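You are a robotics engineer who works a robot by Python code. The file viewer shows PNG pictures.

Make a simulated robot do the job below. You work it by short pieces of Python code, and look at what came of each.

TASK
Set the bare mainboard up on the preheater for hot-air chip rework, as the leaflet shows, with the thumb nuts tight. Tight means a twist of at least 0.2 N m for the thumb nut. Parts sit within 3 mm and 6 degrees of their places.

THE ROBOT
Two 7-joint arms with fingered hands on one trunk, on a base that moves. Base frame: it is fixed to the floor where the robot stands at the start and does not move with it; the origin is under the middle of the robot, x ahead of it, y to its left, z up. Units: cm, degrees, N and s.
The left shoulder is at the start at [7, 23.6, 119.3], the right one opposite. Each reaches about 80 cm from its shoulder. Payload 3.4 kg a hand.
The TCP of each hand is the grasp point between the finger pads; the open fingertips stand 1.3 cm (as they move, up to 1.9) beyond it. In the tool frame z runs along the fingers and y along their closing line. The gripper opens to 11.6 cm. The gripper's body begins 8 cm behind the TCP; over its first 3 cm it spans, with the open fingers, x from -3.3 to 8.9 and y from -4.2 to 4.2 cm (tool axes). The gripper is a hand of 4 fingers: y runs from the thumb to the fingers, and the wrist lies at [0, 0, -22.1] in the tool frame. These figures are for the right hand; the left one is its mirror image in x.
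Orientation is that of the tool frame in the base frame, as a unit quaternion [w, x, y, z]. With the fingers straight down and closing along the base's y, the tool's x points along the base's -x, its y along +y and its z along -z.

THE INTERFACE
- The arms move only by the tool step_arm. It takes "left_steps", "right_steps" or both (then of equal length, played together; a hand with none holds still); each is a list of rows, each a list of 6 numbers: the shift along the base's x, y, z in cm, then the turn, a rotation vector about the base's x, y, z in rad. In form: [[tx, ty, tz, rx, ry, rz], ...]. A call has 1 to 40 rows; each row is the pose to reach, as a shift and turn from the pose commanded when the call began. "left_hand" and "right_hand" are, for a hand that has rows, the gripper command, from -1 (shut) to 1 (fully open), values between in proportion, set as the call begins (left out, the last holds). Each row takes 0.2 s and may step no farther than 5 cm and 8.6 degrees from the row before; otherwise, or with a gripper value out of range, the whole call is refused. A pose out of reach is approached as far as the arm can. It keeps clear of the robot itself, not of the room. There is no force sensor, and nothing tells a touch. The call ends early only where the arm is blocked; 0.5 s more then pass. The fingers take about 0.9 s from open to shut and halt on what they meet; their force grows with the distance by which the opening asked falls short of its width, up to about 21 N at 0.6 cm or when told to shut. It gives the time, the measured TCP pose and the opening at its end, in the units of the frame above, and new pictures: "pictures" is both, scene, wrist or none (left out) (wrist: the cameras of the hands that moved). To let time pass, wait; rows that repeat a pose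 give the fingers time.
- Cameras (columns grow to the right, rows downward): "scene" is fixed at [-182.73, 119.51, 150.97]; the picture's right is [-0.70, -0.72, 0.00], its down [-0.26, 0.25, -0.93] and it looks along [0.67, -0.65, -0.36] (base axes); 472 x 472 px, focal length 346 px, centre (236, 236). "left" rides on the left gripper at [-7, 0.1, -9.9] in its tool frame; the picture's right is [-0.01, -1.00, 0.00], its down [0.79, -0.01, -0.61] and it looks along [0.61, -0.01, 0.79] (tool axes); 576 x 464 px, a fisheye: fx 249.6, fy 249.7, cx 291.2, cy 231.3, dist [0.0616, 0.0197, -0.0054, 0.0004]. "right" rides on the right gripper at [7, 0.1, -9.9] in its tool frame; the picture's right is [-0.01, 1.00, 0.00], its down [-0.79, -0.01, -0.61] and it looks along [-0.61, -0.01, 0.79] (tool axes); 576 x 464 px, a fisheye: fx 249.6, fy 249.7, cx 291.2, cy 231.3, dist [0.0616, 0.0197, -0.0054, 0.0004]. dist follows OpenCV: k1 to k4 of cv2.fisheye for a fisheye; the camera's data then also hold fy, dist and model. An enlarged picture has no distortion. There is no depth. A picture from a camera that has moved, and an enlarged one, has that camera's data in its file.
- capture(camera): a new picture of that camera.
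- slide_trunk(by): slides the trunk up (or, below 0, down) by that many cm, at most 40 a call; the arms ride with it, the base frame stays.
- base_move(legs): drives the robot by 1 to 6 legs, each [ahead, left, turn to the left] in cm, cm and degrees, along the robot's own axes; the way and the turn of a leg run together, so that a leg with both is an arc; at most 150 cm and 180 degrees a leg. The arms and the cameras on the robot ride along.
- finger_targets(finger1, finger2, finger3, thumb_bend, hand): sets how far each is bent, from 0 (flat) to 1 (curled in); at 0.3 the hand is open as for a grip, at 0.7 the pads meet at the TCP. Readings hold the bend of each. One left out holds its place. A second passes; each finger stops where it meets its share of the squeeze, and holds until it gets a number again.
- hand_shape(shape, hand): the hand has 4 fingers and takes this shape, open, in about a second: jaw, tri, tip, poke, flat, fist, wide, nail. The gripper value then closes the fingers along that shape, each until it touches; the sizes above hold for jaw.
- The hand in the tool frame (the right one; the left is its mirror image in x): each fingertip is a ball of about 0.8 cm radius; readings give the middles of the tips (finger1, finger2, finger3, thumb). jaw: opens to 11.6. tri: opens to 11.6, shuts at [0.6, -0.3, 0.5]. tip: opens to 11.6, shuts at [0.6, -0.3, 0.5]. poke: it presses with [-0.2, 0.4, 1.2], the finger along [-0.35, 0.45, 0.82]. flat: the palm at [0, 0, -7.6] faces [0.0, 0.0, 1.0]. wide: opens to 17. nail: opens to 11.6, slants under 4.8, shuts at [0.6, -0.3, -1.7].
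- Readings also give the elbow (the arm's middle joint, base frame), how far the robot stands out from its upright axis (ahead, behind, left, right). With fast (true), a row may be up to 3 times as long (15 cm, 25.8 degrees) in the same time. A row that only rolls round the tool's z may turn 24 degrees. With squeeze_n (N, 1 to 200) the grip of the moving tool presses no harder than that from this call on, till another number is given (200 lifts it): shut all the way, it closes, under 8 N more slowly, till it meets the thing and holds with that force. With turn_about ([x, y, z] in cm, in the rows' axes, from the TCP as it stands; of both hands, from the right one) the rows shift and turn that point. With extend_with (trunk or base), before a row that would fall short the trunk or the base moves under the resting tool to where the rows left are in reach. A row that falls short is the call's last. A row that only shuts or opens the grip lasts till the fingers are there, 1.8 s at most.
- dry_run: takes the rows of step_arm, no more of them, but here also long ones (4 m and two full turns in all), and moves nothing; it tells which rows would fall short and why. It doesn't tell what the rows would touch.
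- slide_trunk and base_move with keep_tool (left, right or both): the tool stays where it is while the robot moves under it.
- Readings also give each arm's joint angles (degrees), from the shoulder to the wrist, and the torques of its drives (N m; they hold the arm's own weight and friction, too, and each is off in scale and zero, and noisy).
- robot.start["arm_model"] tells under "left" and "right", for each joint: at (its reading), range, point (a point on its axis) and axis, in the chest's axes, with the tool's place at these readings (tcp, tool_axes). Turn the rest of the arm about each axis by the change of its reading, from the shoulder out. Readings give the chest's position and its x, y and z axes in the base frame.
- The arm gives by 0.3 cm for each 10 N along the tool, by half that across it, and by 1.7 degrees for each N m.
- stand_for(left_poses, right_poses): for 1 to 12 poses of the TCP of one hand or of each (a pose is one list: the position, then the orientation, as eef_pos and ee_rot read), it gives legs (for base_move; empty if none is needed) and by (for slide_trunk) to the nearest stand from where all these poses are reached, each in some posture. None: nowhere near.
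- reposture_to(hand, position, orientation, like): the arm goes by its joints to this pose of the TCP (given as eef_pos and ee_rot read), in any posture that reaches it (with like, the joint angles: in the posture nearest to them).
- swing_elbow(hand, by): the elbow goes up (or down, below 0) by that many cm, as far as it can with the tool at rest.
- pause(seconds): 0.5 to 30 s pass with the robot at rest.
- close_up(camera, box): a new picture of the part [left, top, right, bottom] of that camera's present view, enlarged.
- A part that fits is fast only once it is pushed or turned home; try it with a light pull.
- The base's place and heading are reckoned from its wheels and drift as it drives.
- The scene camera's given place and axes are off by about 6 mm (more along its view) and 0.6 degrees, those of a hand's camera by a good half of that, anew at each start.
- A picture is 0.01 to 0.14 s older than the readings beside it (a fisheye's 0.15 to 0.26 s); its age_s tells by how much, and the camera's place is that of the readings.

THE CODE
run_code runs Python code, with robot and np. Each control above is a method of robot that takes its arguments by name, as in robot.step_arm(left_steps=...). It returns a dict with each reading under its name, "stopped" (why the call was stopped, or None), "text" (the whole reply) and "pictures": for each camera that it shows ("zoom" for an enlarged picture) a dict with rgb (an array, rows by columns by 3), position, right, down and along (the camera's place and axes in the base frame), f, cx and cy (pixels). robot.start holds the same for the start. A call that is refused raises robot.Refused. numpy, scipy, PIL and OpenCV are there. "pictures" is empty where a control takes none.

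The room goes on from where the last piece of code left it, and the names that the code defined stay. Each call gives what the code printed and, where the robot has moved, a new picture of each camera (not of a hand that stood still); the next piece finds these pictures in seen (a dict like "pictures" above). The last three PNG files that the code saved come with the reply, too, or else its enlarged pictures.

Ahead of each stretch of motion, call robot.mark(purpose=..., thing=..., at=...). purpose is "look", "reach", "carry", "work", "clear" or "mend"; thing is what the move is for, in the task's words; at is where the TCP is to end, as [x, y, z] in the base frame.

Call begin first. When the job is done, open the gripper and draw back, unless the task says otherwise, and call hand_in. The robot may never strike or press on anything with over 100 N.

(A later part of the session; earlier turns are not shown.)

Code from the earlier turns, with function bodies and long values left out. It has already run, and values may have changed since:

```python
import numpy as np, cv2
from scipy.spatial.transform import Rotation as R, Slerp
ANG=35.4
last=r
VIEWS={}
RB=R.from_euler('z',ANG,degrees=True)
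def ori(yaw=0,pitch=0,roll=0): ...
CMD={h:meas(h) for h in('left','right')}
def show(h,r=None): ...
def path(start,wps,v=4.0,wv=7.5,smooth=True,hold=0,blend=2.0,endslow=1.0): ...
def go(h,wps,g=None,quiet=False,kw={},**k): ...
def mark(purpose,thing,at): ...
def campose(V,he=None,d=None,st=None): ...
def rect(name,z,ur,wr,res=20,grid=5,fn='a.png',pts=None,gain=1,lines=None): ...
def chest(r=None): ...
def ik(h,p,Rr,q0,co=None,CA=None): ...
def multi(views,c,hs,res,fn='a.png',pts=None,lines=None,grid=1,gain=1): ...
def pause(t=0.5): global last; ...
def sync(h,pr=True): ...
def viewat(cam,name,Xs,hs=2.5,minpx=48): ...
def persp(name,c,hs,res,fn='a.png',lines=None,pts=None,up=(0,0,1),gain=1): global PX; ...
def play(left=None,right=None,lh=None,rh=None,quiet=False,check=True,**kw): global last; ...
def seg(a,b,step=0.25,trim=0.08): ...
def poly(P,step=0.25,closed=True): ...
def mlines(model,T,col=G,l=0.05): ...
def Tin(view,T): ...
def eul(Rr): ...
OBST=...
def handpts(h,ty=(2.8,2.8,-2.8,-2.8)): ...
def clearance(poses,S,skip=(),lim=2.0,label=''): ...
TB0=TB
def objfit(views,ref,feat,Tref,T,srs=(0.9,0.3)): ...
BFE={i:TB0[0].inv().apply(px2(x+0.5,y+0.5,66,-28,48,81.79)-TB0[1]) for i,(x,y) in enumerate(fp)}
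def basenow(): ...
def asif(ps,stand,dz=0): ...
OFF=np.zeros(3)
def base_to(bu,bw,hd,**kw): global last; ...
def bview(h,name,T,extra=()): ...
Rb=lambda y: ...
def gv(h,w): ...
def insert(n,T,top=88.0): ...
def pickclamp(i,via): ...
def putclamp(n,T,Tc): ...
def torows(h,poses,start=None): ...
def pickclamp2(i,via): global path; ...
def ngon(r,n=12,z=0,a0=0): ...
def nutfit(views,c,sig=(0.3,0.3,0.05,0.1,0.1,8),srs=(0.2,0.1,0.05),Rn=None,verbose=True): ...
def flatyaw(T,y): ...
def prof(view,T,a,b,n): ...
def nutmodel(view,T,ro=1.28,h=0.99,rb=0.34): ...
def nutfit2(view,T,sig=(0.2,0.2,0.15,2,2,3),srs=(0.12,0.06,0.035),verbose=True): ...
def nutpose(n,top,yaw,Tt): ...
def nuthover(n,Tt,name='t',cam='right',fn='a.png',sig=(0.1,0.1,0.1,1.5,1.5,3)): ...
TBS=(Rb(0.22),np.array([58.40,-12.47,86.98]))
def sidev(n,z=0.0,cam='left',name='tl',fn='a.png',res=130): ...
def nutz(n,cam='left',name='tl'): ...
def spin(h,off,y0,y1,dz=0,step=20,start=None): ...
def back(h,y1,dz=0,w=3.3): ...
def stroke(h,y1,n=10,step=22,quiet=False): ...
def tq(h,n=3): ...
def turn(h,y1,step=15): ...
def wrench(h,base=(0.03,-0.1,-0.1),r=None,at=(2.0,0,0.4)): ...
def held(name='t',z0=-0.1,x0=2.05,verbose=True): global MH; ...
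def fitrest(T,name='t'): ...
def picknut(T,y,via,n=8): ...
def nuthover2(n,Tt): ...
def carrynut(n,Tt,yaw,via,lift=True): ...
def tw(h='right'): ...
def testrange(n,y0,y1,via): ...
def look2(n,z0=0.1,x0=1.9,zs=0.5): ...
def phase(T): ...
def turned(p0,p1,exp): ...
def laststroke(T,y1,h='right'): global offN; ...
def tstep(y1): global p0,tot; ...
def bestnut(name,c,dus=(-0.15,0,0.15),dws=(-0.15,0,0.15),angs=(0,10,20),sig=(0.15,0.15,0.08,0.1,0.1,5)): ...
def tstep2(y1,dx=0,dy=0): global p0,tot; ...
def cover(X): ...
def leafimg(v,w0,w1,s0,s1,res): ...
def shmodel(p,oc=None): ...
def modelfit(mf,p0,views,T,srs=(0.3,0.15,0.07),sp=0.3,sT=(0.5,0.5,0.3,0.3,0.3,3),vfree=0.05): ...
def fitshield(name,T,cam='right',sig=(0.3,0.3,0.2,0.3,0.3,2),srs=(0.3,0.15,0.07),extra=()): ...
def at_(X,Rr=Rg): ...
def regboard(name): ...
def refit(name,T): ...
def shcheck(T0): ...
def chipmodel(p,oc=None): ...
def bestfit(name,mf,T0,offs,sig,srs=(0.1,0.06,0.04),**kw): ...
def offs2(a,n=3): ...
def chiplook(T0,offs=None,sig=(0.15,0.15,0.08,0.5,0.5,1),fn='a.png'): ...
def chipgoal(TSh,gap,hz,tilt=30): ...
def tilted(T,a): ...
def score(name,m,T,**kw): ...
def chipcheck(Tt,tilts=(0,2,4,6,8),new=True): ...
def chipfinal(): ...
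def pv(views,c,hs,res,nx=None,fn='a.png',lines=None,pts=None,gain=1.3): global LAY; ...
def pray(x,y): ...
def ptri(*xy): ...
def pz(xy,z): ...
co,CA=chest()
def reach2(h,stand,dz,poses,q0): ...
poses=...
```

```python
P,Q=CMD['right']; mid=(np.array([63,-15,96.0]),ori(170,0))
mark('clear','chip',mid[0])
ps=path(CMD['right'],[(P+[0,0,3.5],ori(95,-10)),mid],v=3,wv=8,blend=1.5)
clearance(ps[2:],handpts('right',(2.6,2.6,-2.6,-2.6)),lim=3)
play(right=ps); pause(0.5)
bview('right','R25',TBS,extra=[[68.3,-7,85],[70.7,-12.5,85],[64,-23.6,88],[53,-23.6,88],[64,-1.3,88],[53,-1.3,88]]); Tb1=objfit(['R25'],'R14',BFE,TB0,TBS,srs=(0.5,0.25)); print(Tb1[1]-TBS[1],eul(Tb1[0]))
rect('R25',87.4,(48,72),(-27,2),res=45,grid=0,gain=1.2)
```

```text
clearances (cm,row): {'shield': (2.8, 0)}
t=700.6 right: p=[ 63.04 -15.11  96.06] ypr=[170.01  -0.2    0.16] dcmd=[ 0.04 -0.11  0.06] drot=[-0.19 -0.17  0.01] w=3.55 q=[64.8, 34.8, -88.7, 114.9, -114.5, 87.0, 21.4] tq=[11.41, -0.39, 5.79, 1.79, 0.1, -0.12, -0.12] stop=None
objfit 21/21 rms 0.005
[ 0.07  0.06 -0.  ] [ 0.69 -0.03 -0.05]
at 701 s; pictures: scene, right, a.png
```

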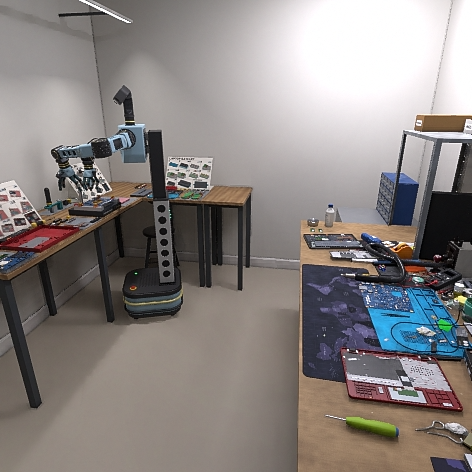

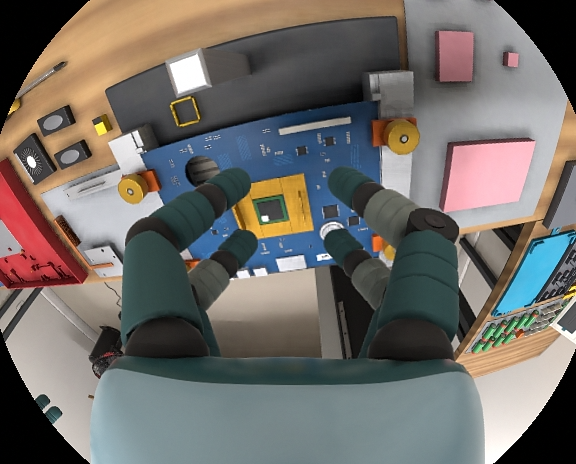

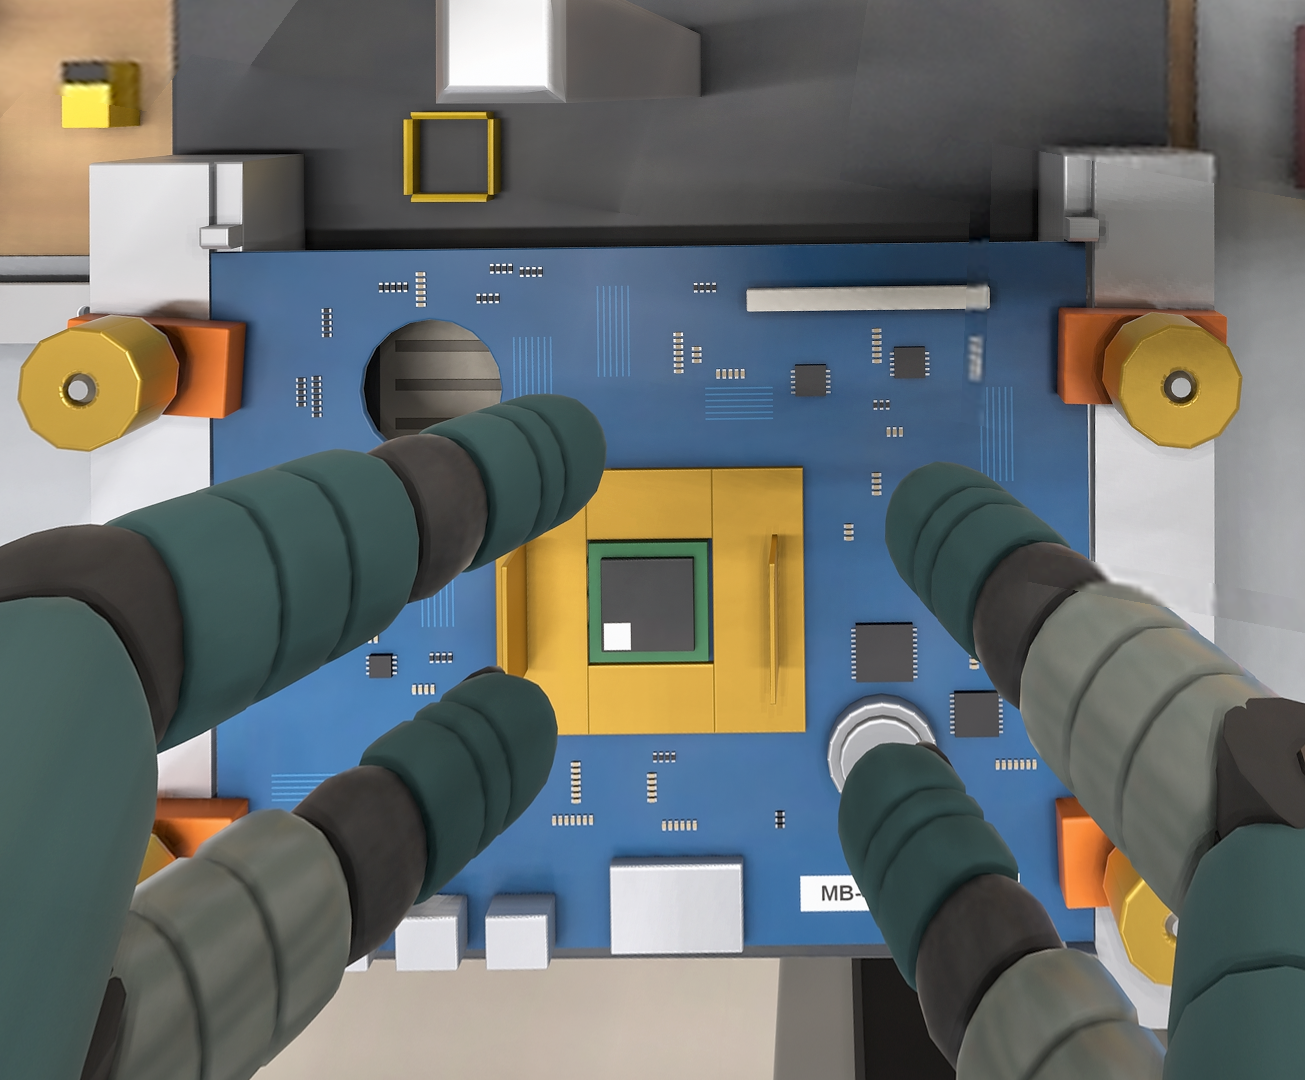

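```python
TBS=(Rb(0.7),TBS[1])
ex=[[68.3,-7,85],[70.7,-12.5,85],[70.7,-12.5,90],[70.7,-12.5,96]]
def regview(v,srs=(0.5,0.25)):
    VIEWS[v]['d']=np.zeros(6); Tb=objfit([v],'R14',BFE,TB0,TBS,srs=srs); VIEWS[v]['d']=np.r_[TBS[1]-Tb[1],0,0,0]; print(v,'offset',Tb[1]-TBS[1],eul(Tb[0])); return Tb
bview('right','R25',TBS,extra=ex); regview('R25'); regview('R24')
viewat('left','L17',[TBS[1]+x for x in([5,5,0],[6,-3,0],[0,-4,0],[-6,-3,0],[0,8,0],[-5,5,0],[0,0,0],[-7,-7,0],[7,8,0])]+ex,hs=2.5,minpx=36); regview('L17')
def boxsil(a,b,z0,z1,oc,step=0.25,top=True,bottom=True,near=False):
    """edges of an upright box seen from oc: silhouette (and near vertical edge if asked)"""
    m=[]; C=[(a,b),(a,-b),(-a,-b),(-a,b)]; vis=[oc[0]>a,oc[1]<-b,oc[0]<-a,oc[1]>b]
    for i in range(4):
        p,q=C[i],C[(i+1)%4]
        if top and (not vis[i] or top==2): m+=seg([*p,z1],[*q,z1],step*0.7)
        if bottom and vis[i]: m+=seg([*p,z0],[*q,z0],step*0.7)
        if vis[i]!=vis[i-1] or (near and vis[i] and vis[i-1]): m+=seg([*p,z0],[*p,z1],step)
    return m
def postmodel(p,oc):
    a,c,cz,H=p[:4]; m=boxsil(a,a,-H,-cz,oc,0.3,top=False,near=True)
    m+=poly([[a-c,a-c,0],[a-c,c-a,0],[c-a,c-a,0],[c-a,a-c,0]],0.15)
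    C=[(a,a),(a,-a),(-a,-a),(-a,a)]; vis=[oc[0]>-a,oc[1]<a,oc[0]<a,oc[1]>-a]
    for i in range(4):
        if vis[i]: m+=seg([*C[i],-cz],[*C[(i+1)%4],-cz],0.15)
    return m
TP0=(Rb(0.2),np.array([70.7,-12.55,96.1])); vs=['R25','R24','L17','L13']
pv(vs,TP0[1],(1.8,1.8),120,lines=lambda v:mlines(postmodel([0.8,0.12,0.15,11.65],campose(VIEWS[v])[0]-TP0[1]),TP0,col=(255,0,0),l=0.03),gain=1)
```

```text
objfit 20/20 rms 0.005
R25 offset [ 0.07  0.06 -0.  ] [ 0.69 -0.05 -0.07]
objfit 18/18 rms 0.006
R24 offset [ 0.09 -0.07 -0.01] [ 0.72 -0.11  0.07]
objfit 22/22 rms 0.014
L17 offset [ 0.03 -0.05  0.05] [ 0.68 -0.02 -0.08]
at 701 s; pictures: a.png
```

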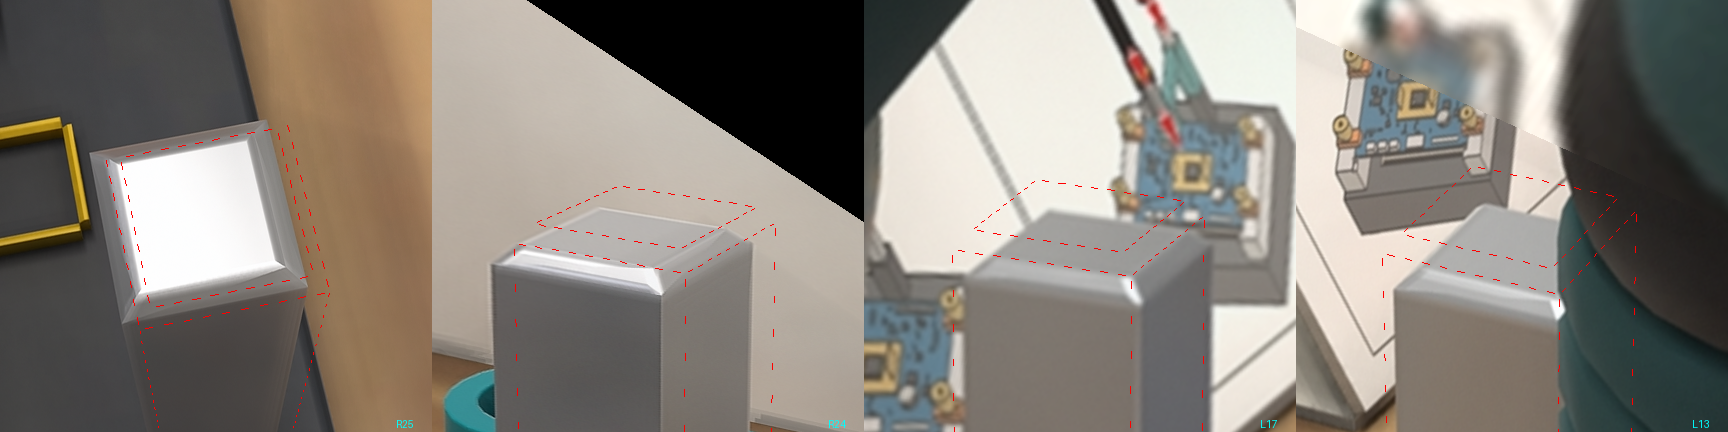

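```python
TP0=(Rb(0.2),np.array([70.68,-12.35,95.95])); vs=['R25','R24','L17']
pP,TP0,dv=modelfit(postmodel,[0.79,0.18,0.17,11.5],vs,TP0,srs=(0.12,0.08,0.05,0.04),sp=0.04,sT=(0.2,0.2,0.2,0.1,0.1,1),vfree=0.03)
pv(vs,TP0[1],(1.8,1.8),120,lines=lambda v:mlines(postmodel(pP,TP0[0].inv().apply(campose(VIEWS[v])[0]-TP0[1])),(TP0[0],TP0[1]+dv[vs.index(v)]),col=(255,0,0),l=0.03),gain=1)
def framemodel(p,oc):
    a,b,h=p[:3]; m=[]
    for k in range(4):
        Rk=Rb(90*k); n=Rk.apply([1,0,0]); out=oc@n>b
        segs=seg([b,-a,-h if out else 0],[b,a,-h if out else 0],0.15)+seg([a,-a,-h if oc@n<a else -0.1],[a,a,-h if oc@n<a else -0.1],0.15)
        m+=[(Rk.apply(x),Rk.apply(t)) for x,t in segs]
    return m
TF0=(Rb(0.2),np.array([68.3,-6.95,84.95])); vs=['R25','L13','L14']
pF,TF0,dv=modelfit(framemodel,[0.95,1.13,0.5],vs,TF0,srs=(0.12,0.08,0.05,0.04),sp=0.04,sT=(0.2,0.2,0.05,0.1,0.1,1),vfree=0.1)
pv(vs,TF0[1],(1.8,1.8),120,fn='b.png',lines=lambda v:mlines(framemodel(pF,TF0[0].inv().apply(campose(VIEWS[v])[0]-TF0[1])),(TF0[0],TF0[1]+dv[vs.index(v)]),col=(255,0,0),l=0.03),gain=1)
TF0=(TF0[0],TF0[1]+dv[0]); print(TF0[1])
```

```text
p [ 0.79  0.19  0.13 11.47] T [ 70.56 -12.41  95.92] [0.41 0.02 0.07] inl [(79, 87), (139, 155), (168, 176)] dv [[-0.01, -0.01, -0.01], [0.0, 0.01, 0.01], [0.0, -0.0, 0.0]]
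p [0.95 1.12 0.49] T [68.29 -6.94 84.96] [0.1  0.02 0.01] inl [(84, 96), (96, 96), (68, 80)] dv [[-0.05, 0.0, 0.02], [-0.02, -0.03, -0.03], [0.06, 0.02, 0.06]]
[68.24 -6.94 84.98]
at 701 s; pictures: a.png, b.png
```

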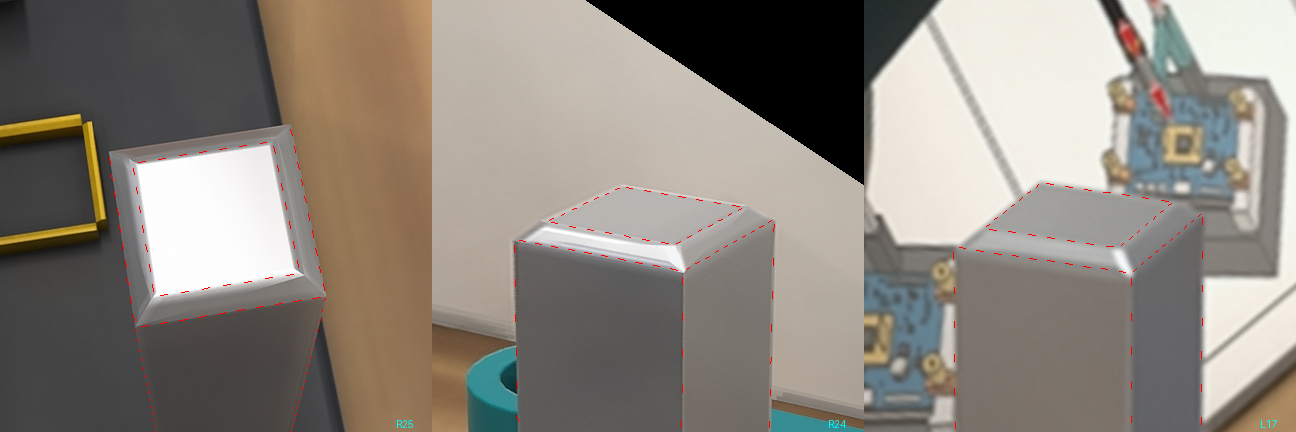

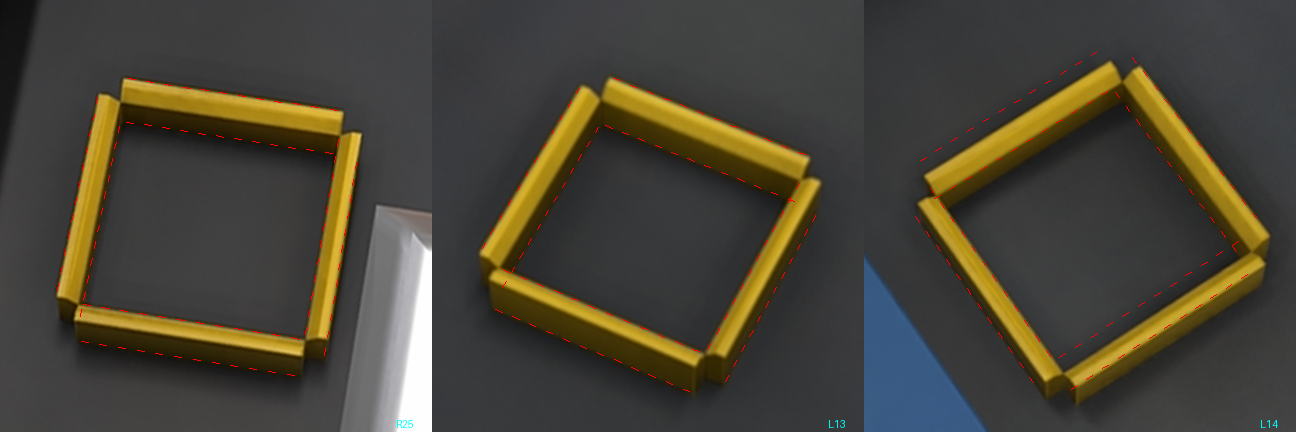

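```python
mark('reach','black sleeve',[91.7,-21.2,83.6])
u0,w0,h0=basenow(); base_to(u0,w0,46,keep_tool='both'); pause(0.5); show('right'); show('left')
def rebench(views):
    """fold the base's drift, seen on the board, into the bench frame"""
    global ANG,OFF,RB
    Ts=[]
    for v in views:
        VIEWS[v]['d']=np.zeros(6); Ts.append(objfit([v],'R14',BFE,TB0,TBS,srs=(1.2,0.5,0.25))); print(v,Ts[-1][1]-TBS[1],eul(Ts[-1][0]))
    p=np.mean([T[1] for T in Ts],0); a=eul(TBS[0])[0]-np.mean([eul(T[0])[0] for T in Ts]); Q=Rb(a); d=(TBS[1]-p)*[1,1,0]; m=lambda x:Q.apply(x-p)+p+d
    for v in views: VIEWS[v]['o0']=m(VIEWS[v]['o0']); VIEWS[v]['C0']=Q.as_matrix()@VIEWS[v]['C0']
    for h in CMD: CMD[h]=(m(CMD[h][0]),Q*CMD[h][1])
    OFF=m(OFF); ANG=ANG-a; RB=R.from_euler('z',ANG,degrees=True); print('drift',d,a)
LB=[TBS[1]+x for x in([5,5,0],[6,-3,0],[0,-4,0],[-6,-3,0],[0,8,0],[-5,5,0],[0,0,0],[-7,-7,0],[7,8,0])]
bview('right','R26',TBS,extra=ex); viewat('left','L18',LB+ex,hs=2.5,minpx=36); rebench(['R26','L18'])
bview('right','t',TBS); regview('t'); print(basenow()); sync('right'); sync('left')
```

```text
base (np.float64(25.975963975421003), np.float64(-21.179749480157124), np.float64(45.6683365472073)) None
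t=705.9 right: p=[ 63.03 -15.3   96.01] ypr=[170.01  -0.     0.  ] dcmd=[-0.03 -0.02  0.03] drot=[0. 0. 0.] w=3.55 q=[57.5, 71.9, -87.0, 137.7, -117.9, 79.0, 34.0] tq=[7.16, 3.26, 4.57, 1.8, 0.02, -0.14, -0.16] stop=None
t=705.9 left: p=[ 53.34  19.08 104.55] ypr=[ 90.92 -14.86   0.36] dcmd=[ 0.   -0.01  0.  ] drot=[0. 0. 0.] w=11.58 q=[79.3, 31.2, -84.5, 85.1, -84.4, 87.1, 8.0] tq=[13.18, 1.62, 5.71, 0.71, 0.14, 0.0, -0.1] stop=None
objfit 21/21 rms 0.007
R26 [-0.07  0.08  0.11] [0.62 0.04 0.07]
objfit 24/24 rms 0.012
L18 [0.05 0.05 0.03] [0.55 0.01 0.01]
drift [ 0.01 -0.06 -0.  ] 0.11464876243757494
objfit 21/21 rms 0.008
t offset [-0.06  0.01  0.11] [0.74 0.04 0.05]
(np.float64(26.002234998875316), np.float64(-21.307995299325086), np.float64(45.78298530964488))
sync right [ 62.97 -15.12  96.13] [170.09  -0.01  -0.14] d [-0.1   0.21  0.15] [ 0.13 -0.03 -0.04] vs reading [-0.07  0.23  0.12]
sync left [ 53.26  19.14 104.48] [ 91.   -15.07   0.27] d [-0.02  0.12 -0.07] [-0.22 -0.09 -0.02] vs reading [-0.02  0.13 -0.07]
at 706 s; pictures: scene, 3027_zoom.png, 3028_zoom.png, 3029_zoom.png
```

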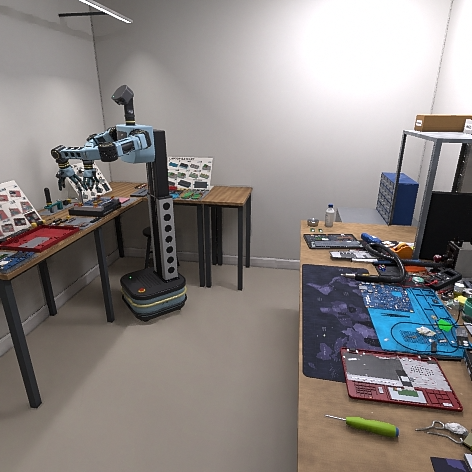

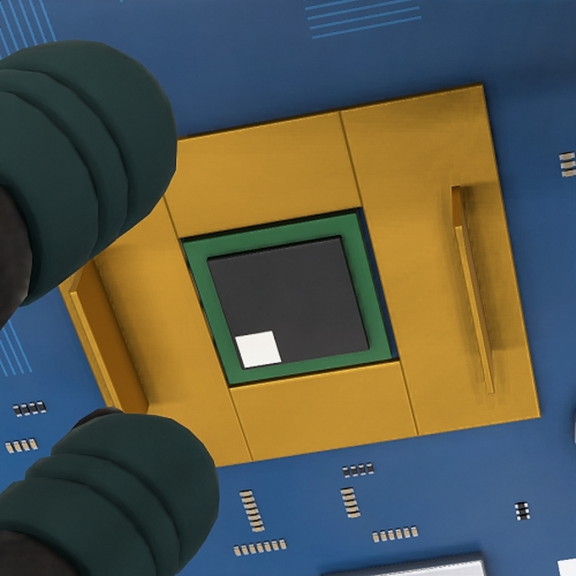

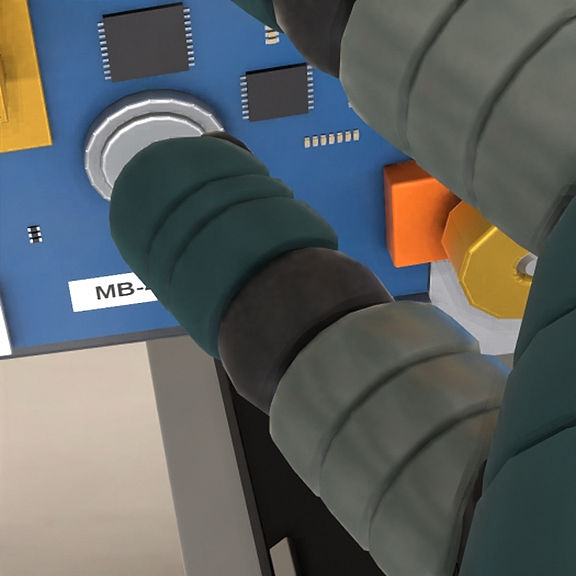

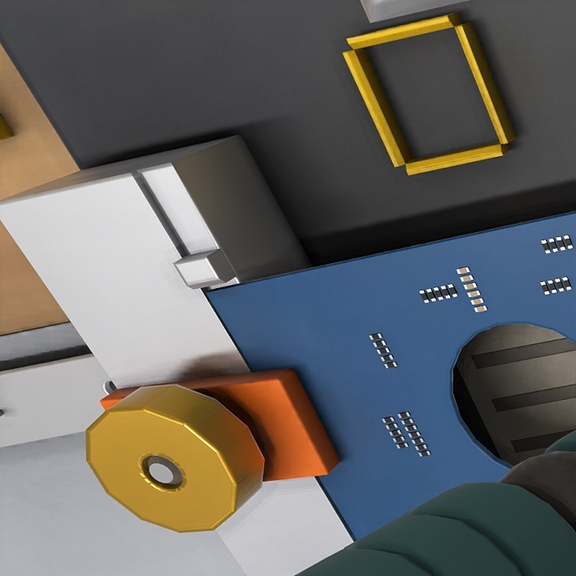

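```python
OBST['post']=([69.75,-13.22,84],[71.37,-11.6,95.95]); OBST['sleeve']=([90.35,-24.45,80],[93,-21.8,83.65]); OBST['probe']=([85,-29.8,80],[92.4,-26.3,84.8])
hv=(np.array([91.68,-21.2,89.5]),ori(270))
ps=path(CMD['right'],[([69,-22,97.5],ori(200)),([84,-21.5,94],ori(255)),hv],v=3.4,wv=8,blend=3,endslow=1.5)
clearance(ps,handpts('right',(2.9,2.9,-2.9,-2.9)),lim=4)
play(right=ps,rh=gv('right',4.2)); pause(0.5)
viewat('right','R27',[[91.7,-23.1,83],[91.4,-27.3,83],[87,-28.7,84],[91.7,-17.3,85],[91.7,-17.3,81],[88.3,-12.1,85],[88.3,-12.1,81],[88.3,-6,85],[88.3,-1,85],[94.7,-8.7,83],[94.7,-8.7,88],[94.7,-8.7,93],[82.3,-22.7,81]],hs=3)
rect('R27',83.6,(80,98),(-32,2),res=45,grid=2,gain=1.3)
```

```text
clearances (cm,row): {'post': (2.32, 2), 'gun': (2.13, 15), 'nozzle': (1.77, 15), 'wall': (3.82, 15)}
t=710.2 right: p=[ 91.64 -21.46  89.44] ypr=[-90.08   0.11  -0.2 ] dcmd=[-0.04 -0.26 -0.06] drot=[-0.11  0.2  -0.09] w=4.13 q=[60.3, 68.5, -86.1, 75.8, -95.0, 64.3, -125.9] tq=[10.18, 5.71, 5.51, -0.27, -0.02, -0.05, -0.06] stop=None
at 711 s; pictures: scene, right, a.png
```

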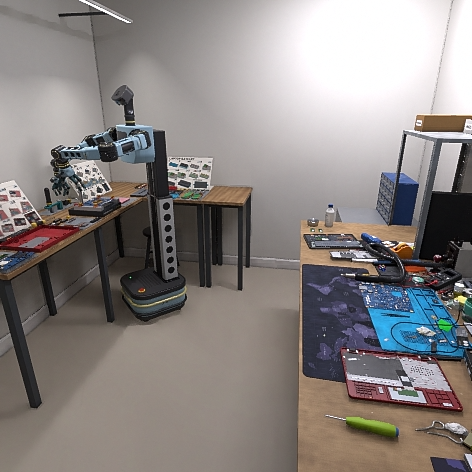

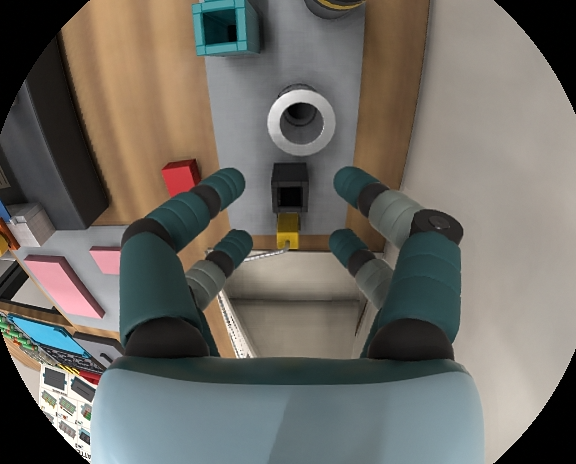

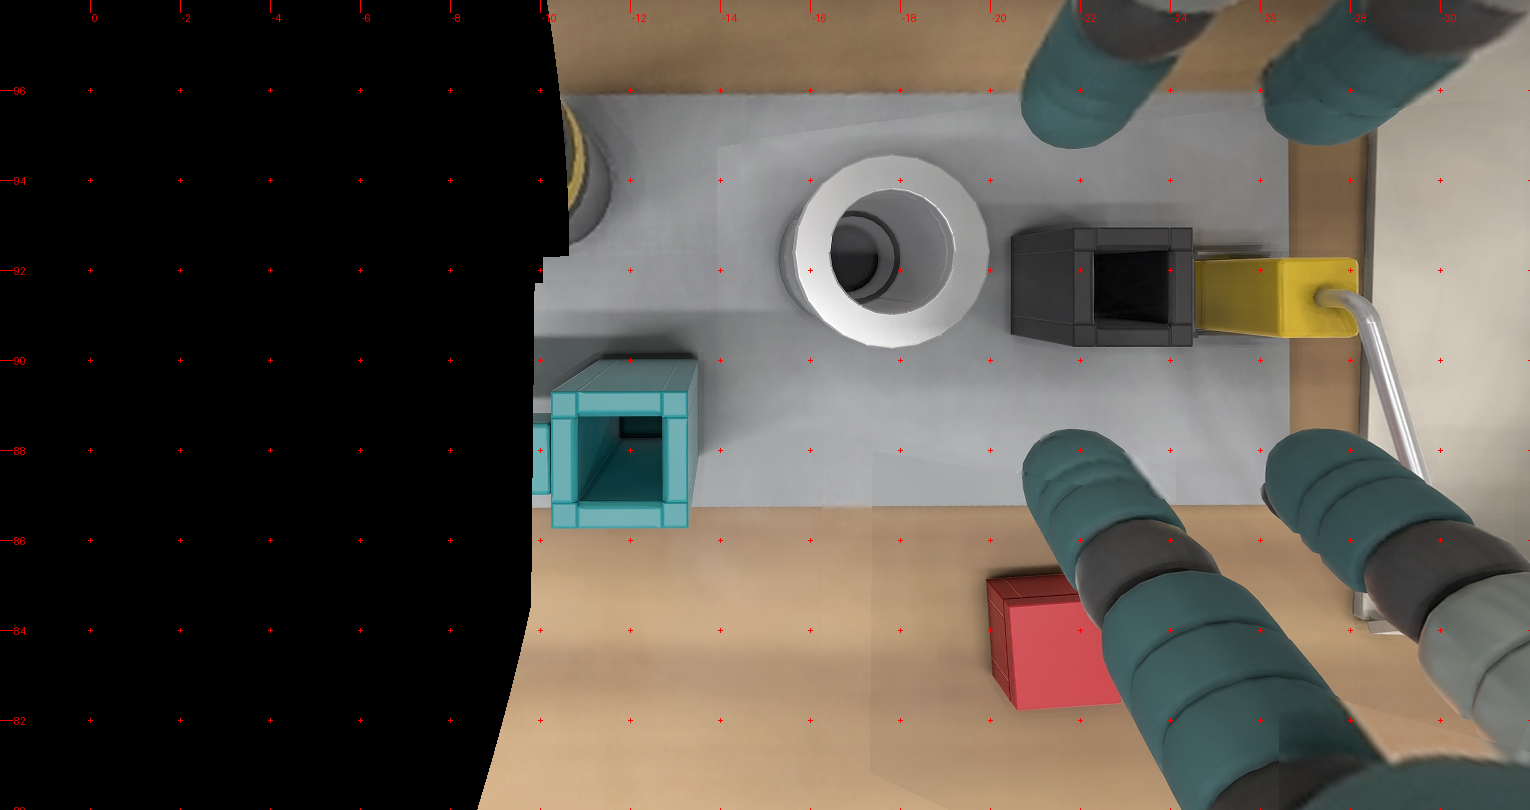

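```python
def sq(a,z,step=0.15): return poly([[a,a,z],[a,-a,z],[-a,-a,z],[-a,a,z]],step)
def slmodel(p,oc):
    a,b,H=p[:3]; return boxsil(a,a,-H,0,oc,0.22,top=2)+sq(b,0)
TL0=(Rb(0),np.array([91.65,-23.15,83.65])); vs=['R27','R1','R22','R3']
pL,TL0,dv=modelfit(slmodel,[1.32,0.85,3.45],vs,TL0,srs=(0.15,0.08,0.05,0.04),sp=0.05,sT=(0.2,0.2,0.1,0.1,0.1,2),vfree=0.08)
def show2(vs,mf,p,T,dv,c,hs,res,fn,gain=1.6,nx=None):
    pv(vs,c,hs,res,fn=fn,nx=nx,lines=lambda v:mlines(mf(p,T[0].inv().apply(campose(VIEWS[v])[0]-T[1])),(T[0],T[1]+dv[vs.index(v)]),col=(255,0,0),l=0.03),gain=gain)
show2(vs,slmodel,pL,TL0,dv,TL0[1]-[0,0,1.5],(2.8,2.3),100,'a.png'); TL0=(TL0[0],TL0[1]+dv[0])
def tube(a,b,r,oc,step=0.25,trim=0.3):
    a,b=np.array(a,float),np.array(b,float); t=(b-a)/np.linalg.norm(b-a); n=np.cross(t,oc-(a+b)/2); n/=np.linalg.norm(n)
    return seg(a+r*n,b+r*n,step,trim)+seg(a-r*n,b-r*n,step,trim)
def prmodel(p,oc,full=False):
    a,H,hz,x1,y1,x2,y2,z2,r=p[:9]; m=boxsil(a-0.03,a-0.03,-H+(0 if full else 0.9),-0.03,oc,0.2,top=True,bottom=full)
    return m+tube([0,0,hz],[x1,y1,hz],r,oc)+tube([x1,y1,hz],[x2,y2,z2],r,oc,trim=0.2)
TR0=(Rb(0),np.array([91.4,-27.3,83.45]))
pR,TR0,dv=modelfit(prmodel,[0.9,3.25,1.1,-4.0,-1.26,-6.15,-2.25,-0.2,0.19],vs[:3]+['L4'],TR0,srs=(0.15,0.08,0.05,0.04),sp=0.08,sT=(0.2,0.2,0.1,0.1,0.1,2),vfree=0.08)
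show2(vs[:3]+['L4'],prmodel,pR,TR0,dv,TR0[1]+[-2,-0.7,-0.6],(4,4.6),90,'b.png',nx=2,gain=1.2); TR0=(TR0[0],TR0[1]+dv[0])
pv(['R27','R1','R3','R24'],[92.3,-17.2,83],(4.2,3),75,fn='c.png',gain=1.2)
```

```text
p [1.31 0.78 3.45] T [ 91.66 -23.11  83.67] [-0.08  0.04  0.02] inl [(132, 145), (145, 164), (128, 132), (148, 163)] dv [[-0.04, -0.0, 0.06], [-0.02, -0.01, 0.05], [0.02, 0.01, -0.09], [0.03, 0.01, -0.01]]
p [ 0.91  3.25  1.04 -4.03 -1.18 -6.11 -2.22 -0.28  0.19] T [ 91.44 -27.31  83.5 ] [ 0.46 -0.01 -0.02] inl [(68, 82), (87, 89), (75, 93), (58, 73)] dv [[-0.05, 0.05, 0.05], [0.04, -0.01, 0.02], [-0.0, -0.02, -0.05], [0.02, -0.02, 0.02]]
at 711 s; pictures: a.png, b.png, c.png
```

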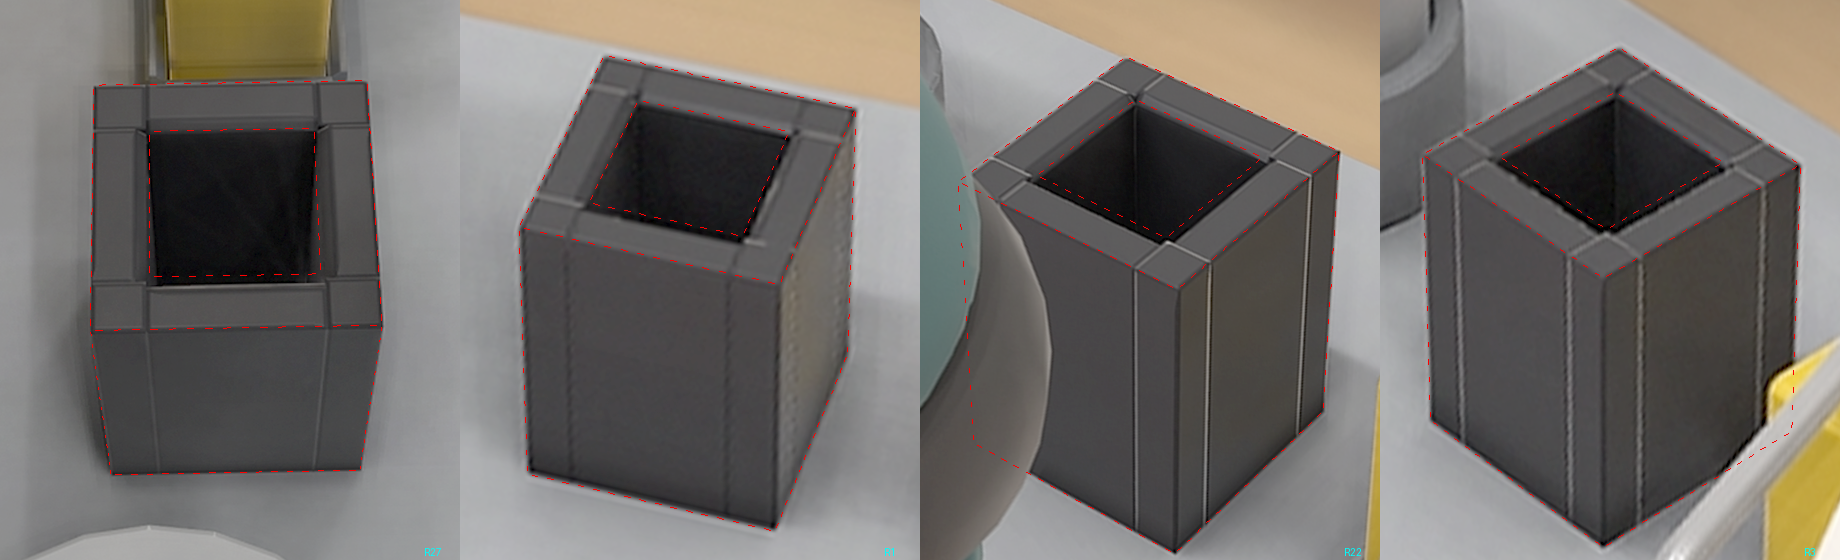

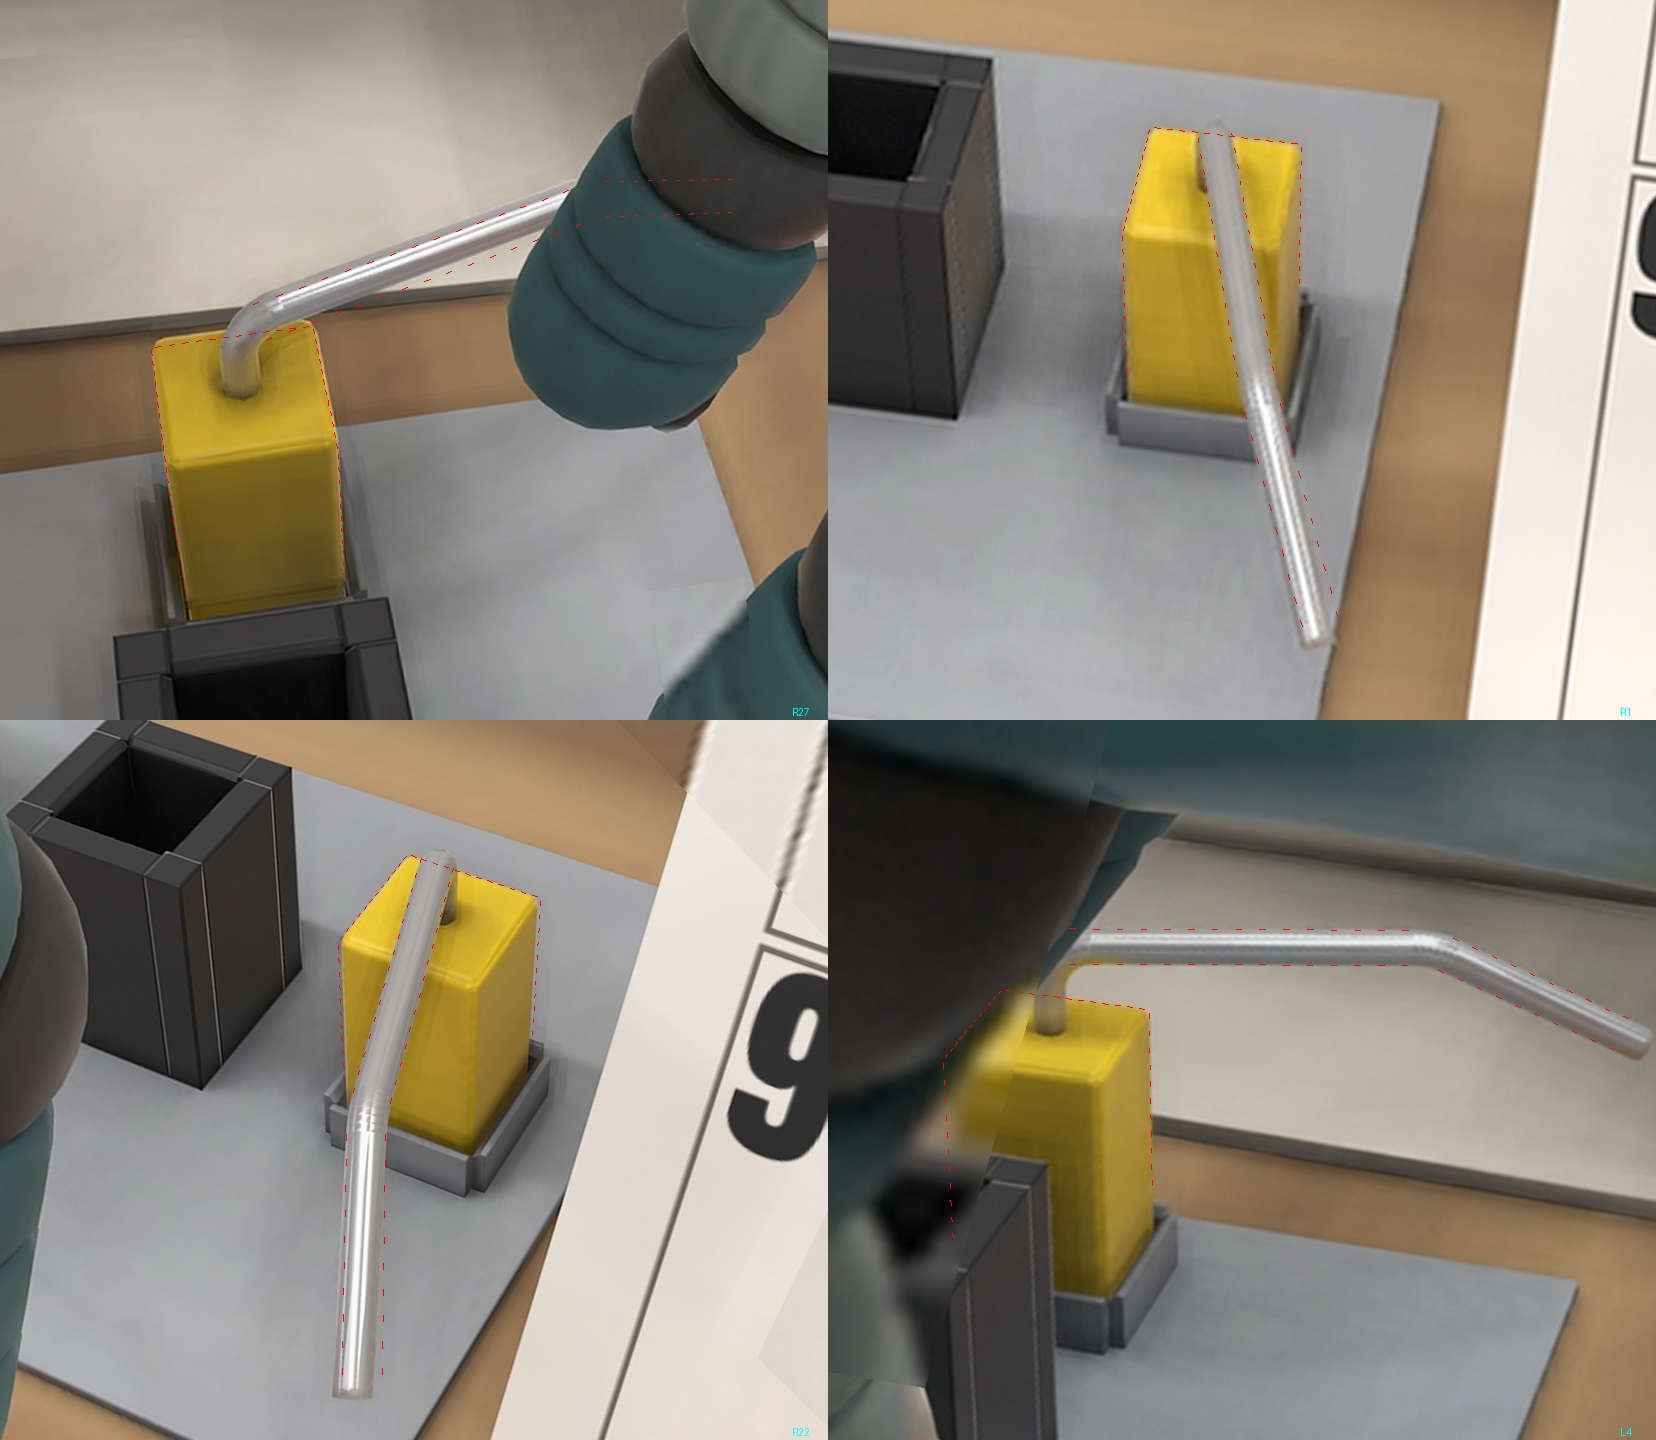

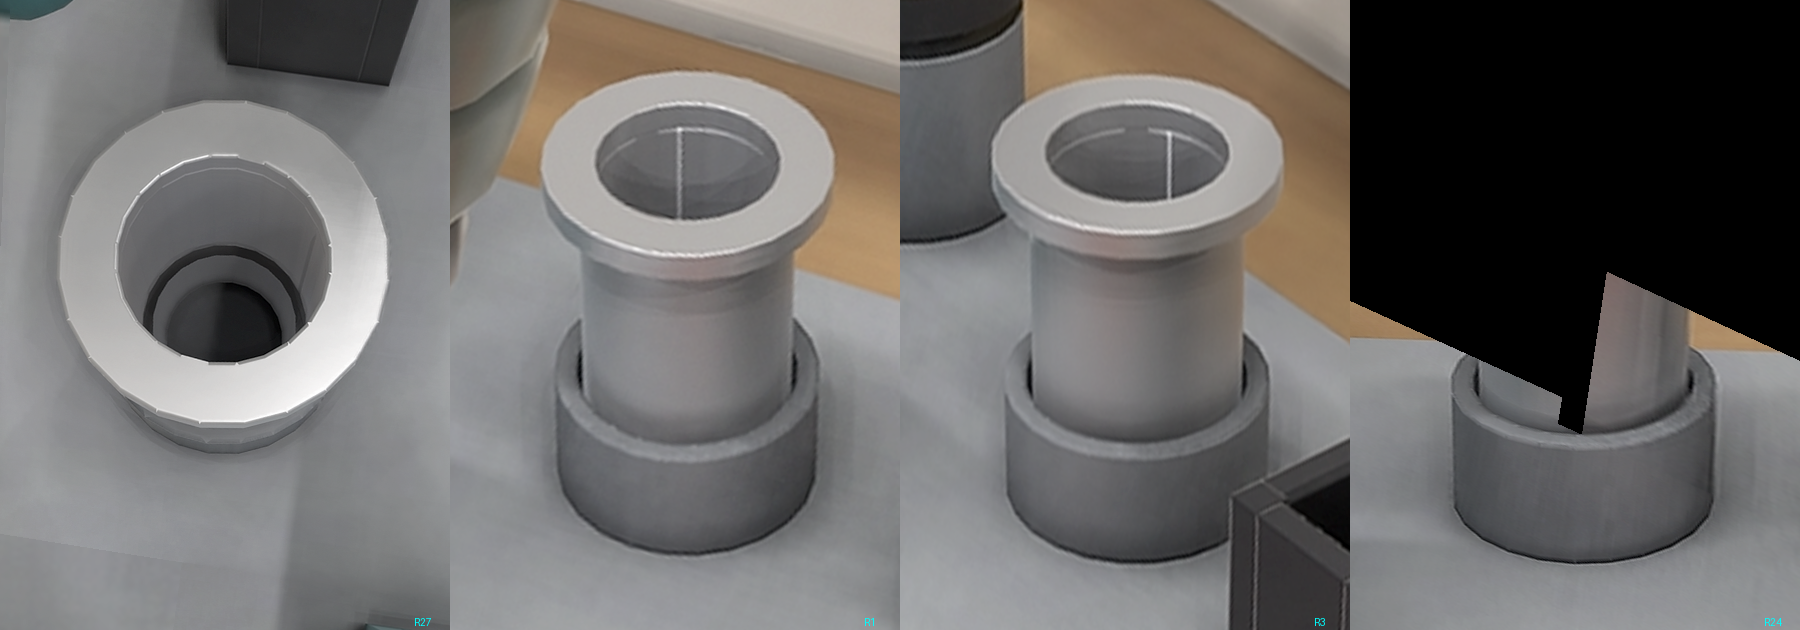

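```python
pL=np.array([1.31,0.8,3.45])
def look(mf,T0,pts=((0,0,0),),offs=None,sig=(0.15,0.15,0.1,0.5,0.5,1),hs=2.4,c=(0,0,0),win=(3,3.6),res=110,name='t',cam='right',fn='a.png',gain=1.5,new=True,**kw):
    if new: viewat(cam,name,[T0[1]+T0[0].apply(p) for p in pts],hs=hs,minpx=30)
    T,m=bestfit(name,mf,T0,offs2(0.15) if offs is None else offs,sig,**kw)
    if fn: persp(name,T[1]+T[0].apply(c),win,res,fn=fn,gain=gain,lines=mlines(m,T,col=(255,0,0),l=0.03))
    return T
SL=lambda oc:slmodel(pL,oc)
T=look(SL,TL0,name='R27',new=False,fn=None)
PINL=np.array([-1.88,0,0.4]); GL=np.array([0,-0.12,-0.55])
P,Q=CMD['right']; Tt=Tin('R27',T); X=P+Q.apply(Tt[1]+Tt[0].apply(GL)); Rg=ori(270); g=X-Rg.apply(PINL); print(g)
go('right',[(g+[0,-0.1,3],Rg),(g,Rg)],v=1.6,blend=0.5,endslow=2); pause(0.5)
T=look(SL,T,pts=[(0,0,-1),(0,3.8,0)],c=(0,1.2,-0.5),win=(4,4.5),res=90); print(Tin('t',(T[0],T[1]+T[0].apply(GL)))[1],last['right_fingertips'])
```

```text
fit score 110 / 150 [ 91.62 -23.11  83.75] [0.01 0.07 0.2 ] in tool [-1.9  -0.03  5.69]
[ 91.66 -21.34  83.66]
t=712.5 right: p=[ 91.6  -21.51  83.54] ypr=[-90.09   0.    -0.26] dcmd=[-0.05 -0.17 -0.12] drot=[-0.    0.26 -0.09] w=4.13 q=[54.7, 61.7, -87.0, 65.7, -94.0, 57.5, -129.2] tq=[9.58, 5.61, 4.88, -0.5, -0.01, -0.2, -0.13] stop=None
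fit score 95 / 150 [ 91.67 -22.91  83.94] [ 0.14  0.12 -0.46] in tool [-1.52  0.08 -0.49]
[-1.65  0.08  0.06] [[1.86, 2.9, 0.51], [-1.92, 2.92, 0.52], [-1.96, -2.88, 0.56], [1.88, -2.9, 0.52]]
at 713 s; pictures: scene, right, a.png
```

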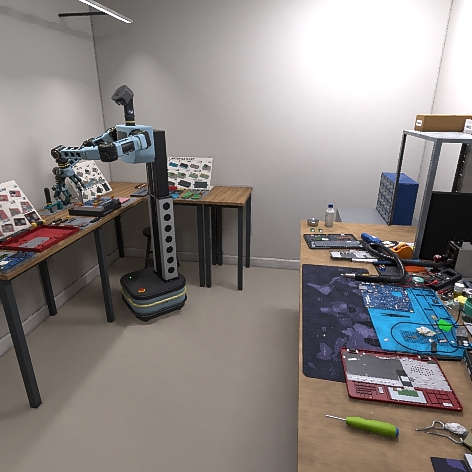

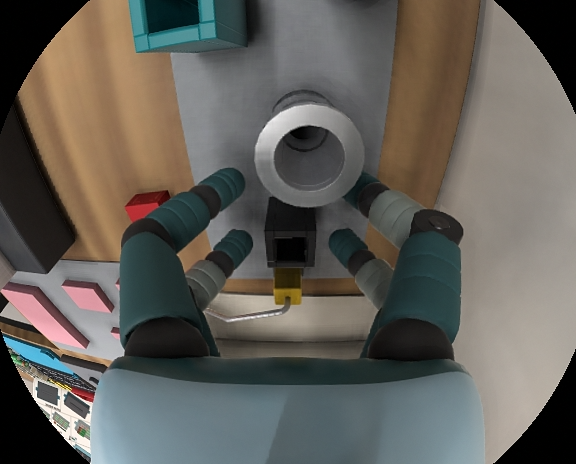

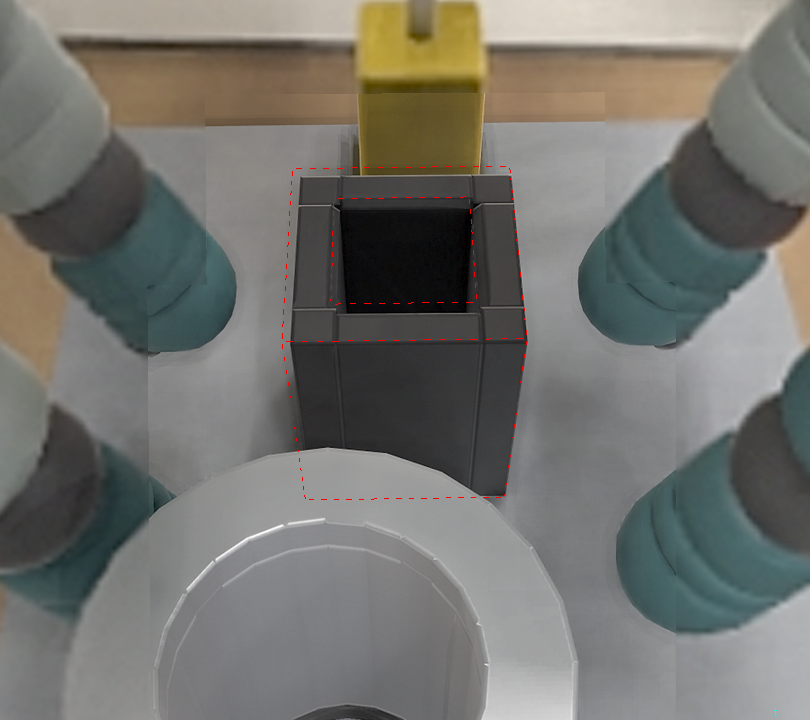

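```python
def slmodel(p,oc):
    a,b,H=p[:3]; m=boxsil(a,a,-H,0,oc,0.22,top=2)
    for k in range(4):
        Rk=Rb(90*k); n=Rk.apply([1,0,0]); z=-0.06 if oc@n<0 else 0.0; bb=b if oc@n<b else b+0.05
        m+=[(Rk.apply(x),Rk.apply(t)) for x,t in seg([bb,-b,z],[bb,b,z],0.2)]
    return m
pL=np.array([1.31,0.81,3.45])
def offs3(a,dz=0.15): return [[x,y,z] for x in(-a,a) for y in(-a,0,a) for z in(-dz,0,dz)]
T=look(SL,(Rb(0),np.array([91.62,-23.11,83.7])),new=False,offs=offs3(0.1),c=(0,0.6,-0.8),win=(3,4.0),res=110); print(Tin('t',(T[0],T[1]+T[0].apply(GL)))[1])
```

```text
fit score 99 / 142 [ 91.62 -23.15  83.59] [0.01 0.03 0.08] in tool [-1.76  0.03 -0.14]
[-1.88  0.03  0.41]
at 713 s; pictures: a.png
```

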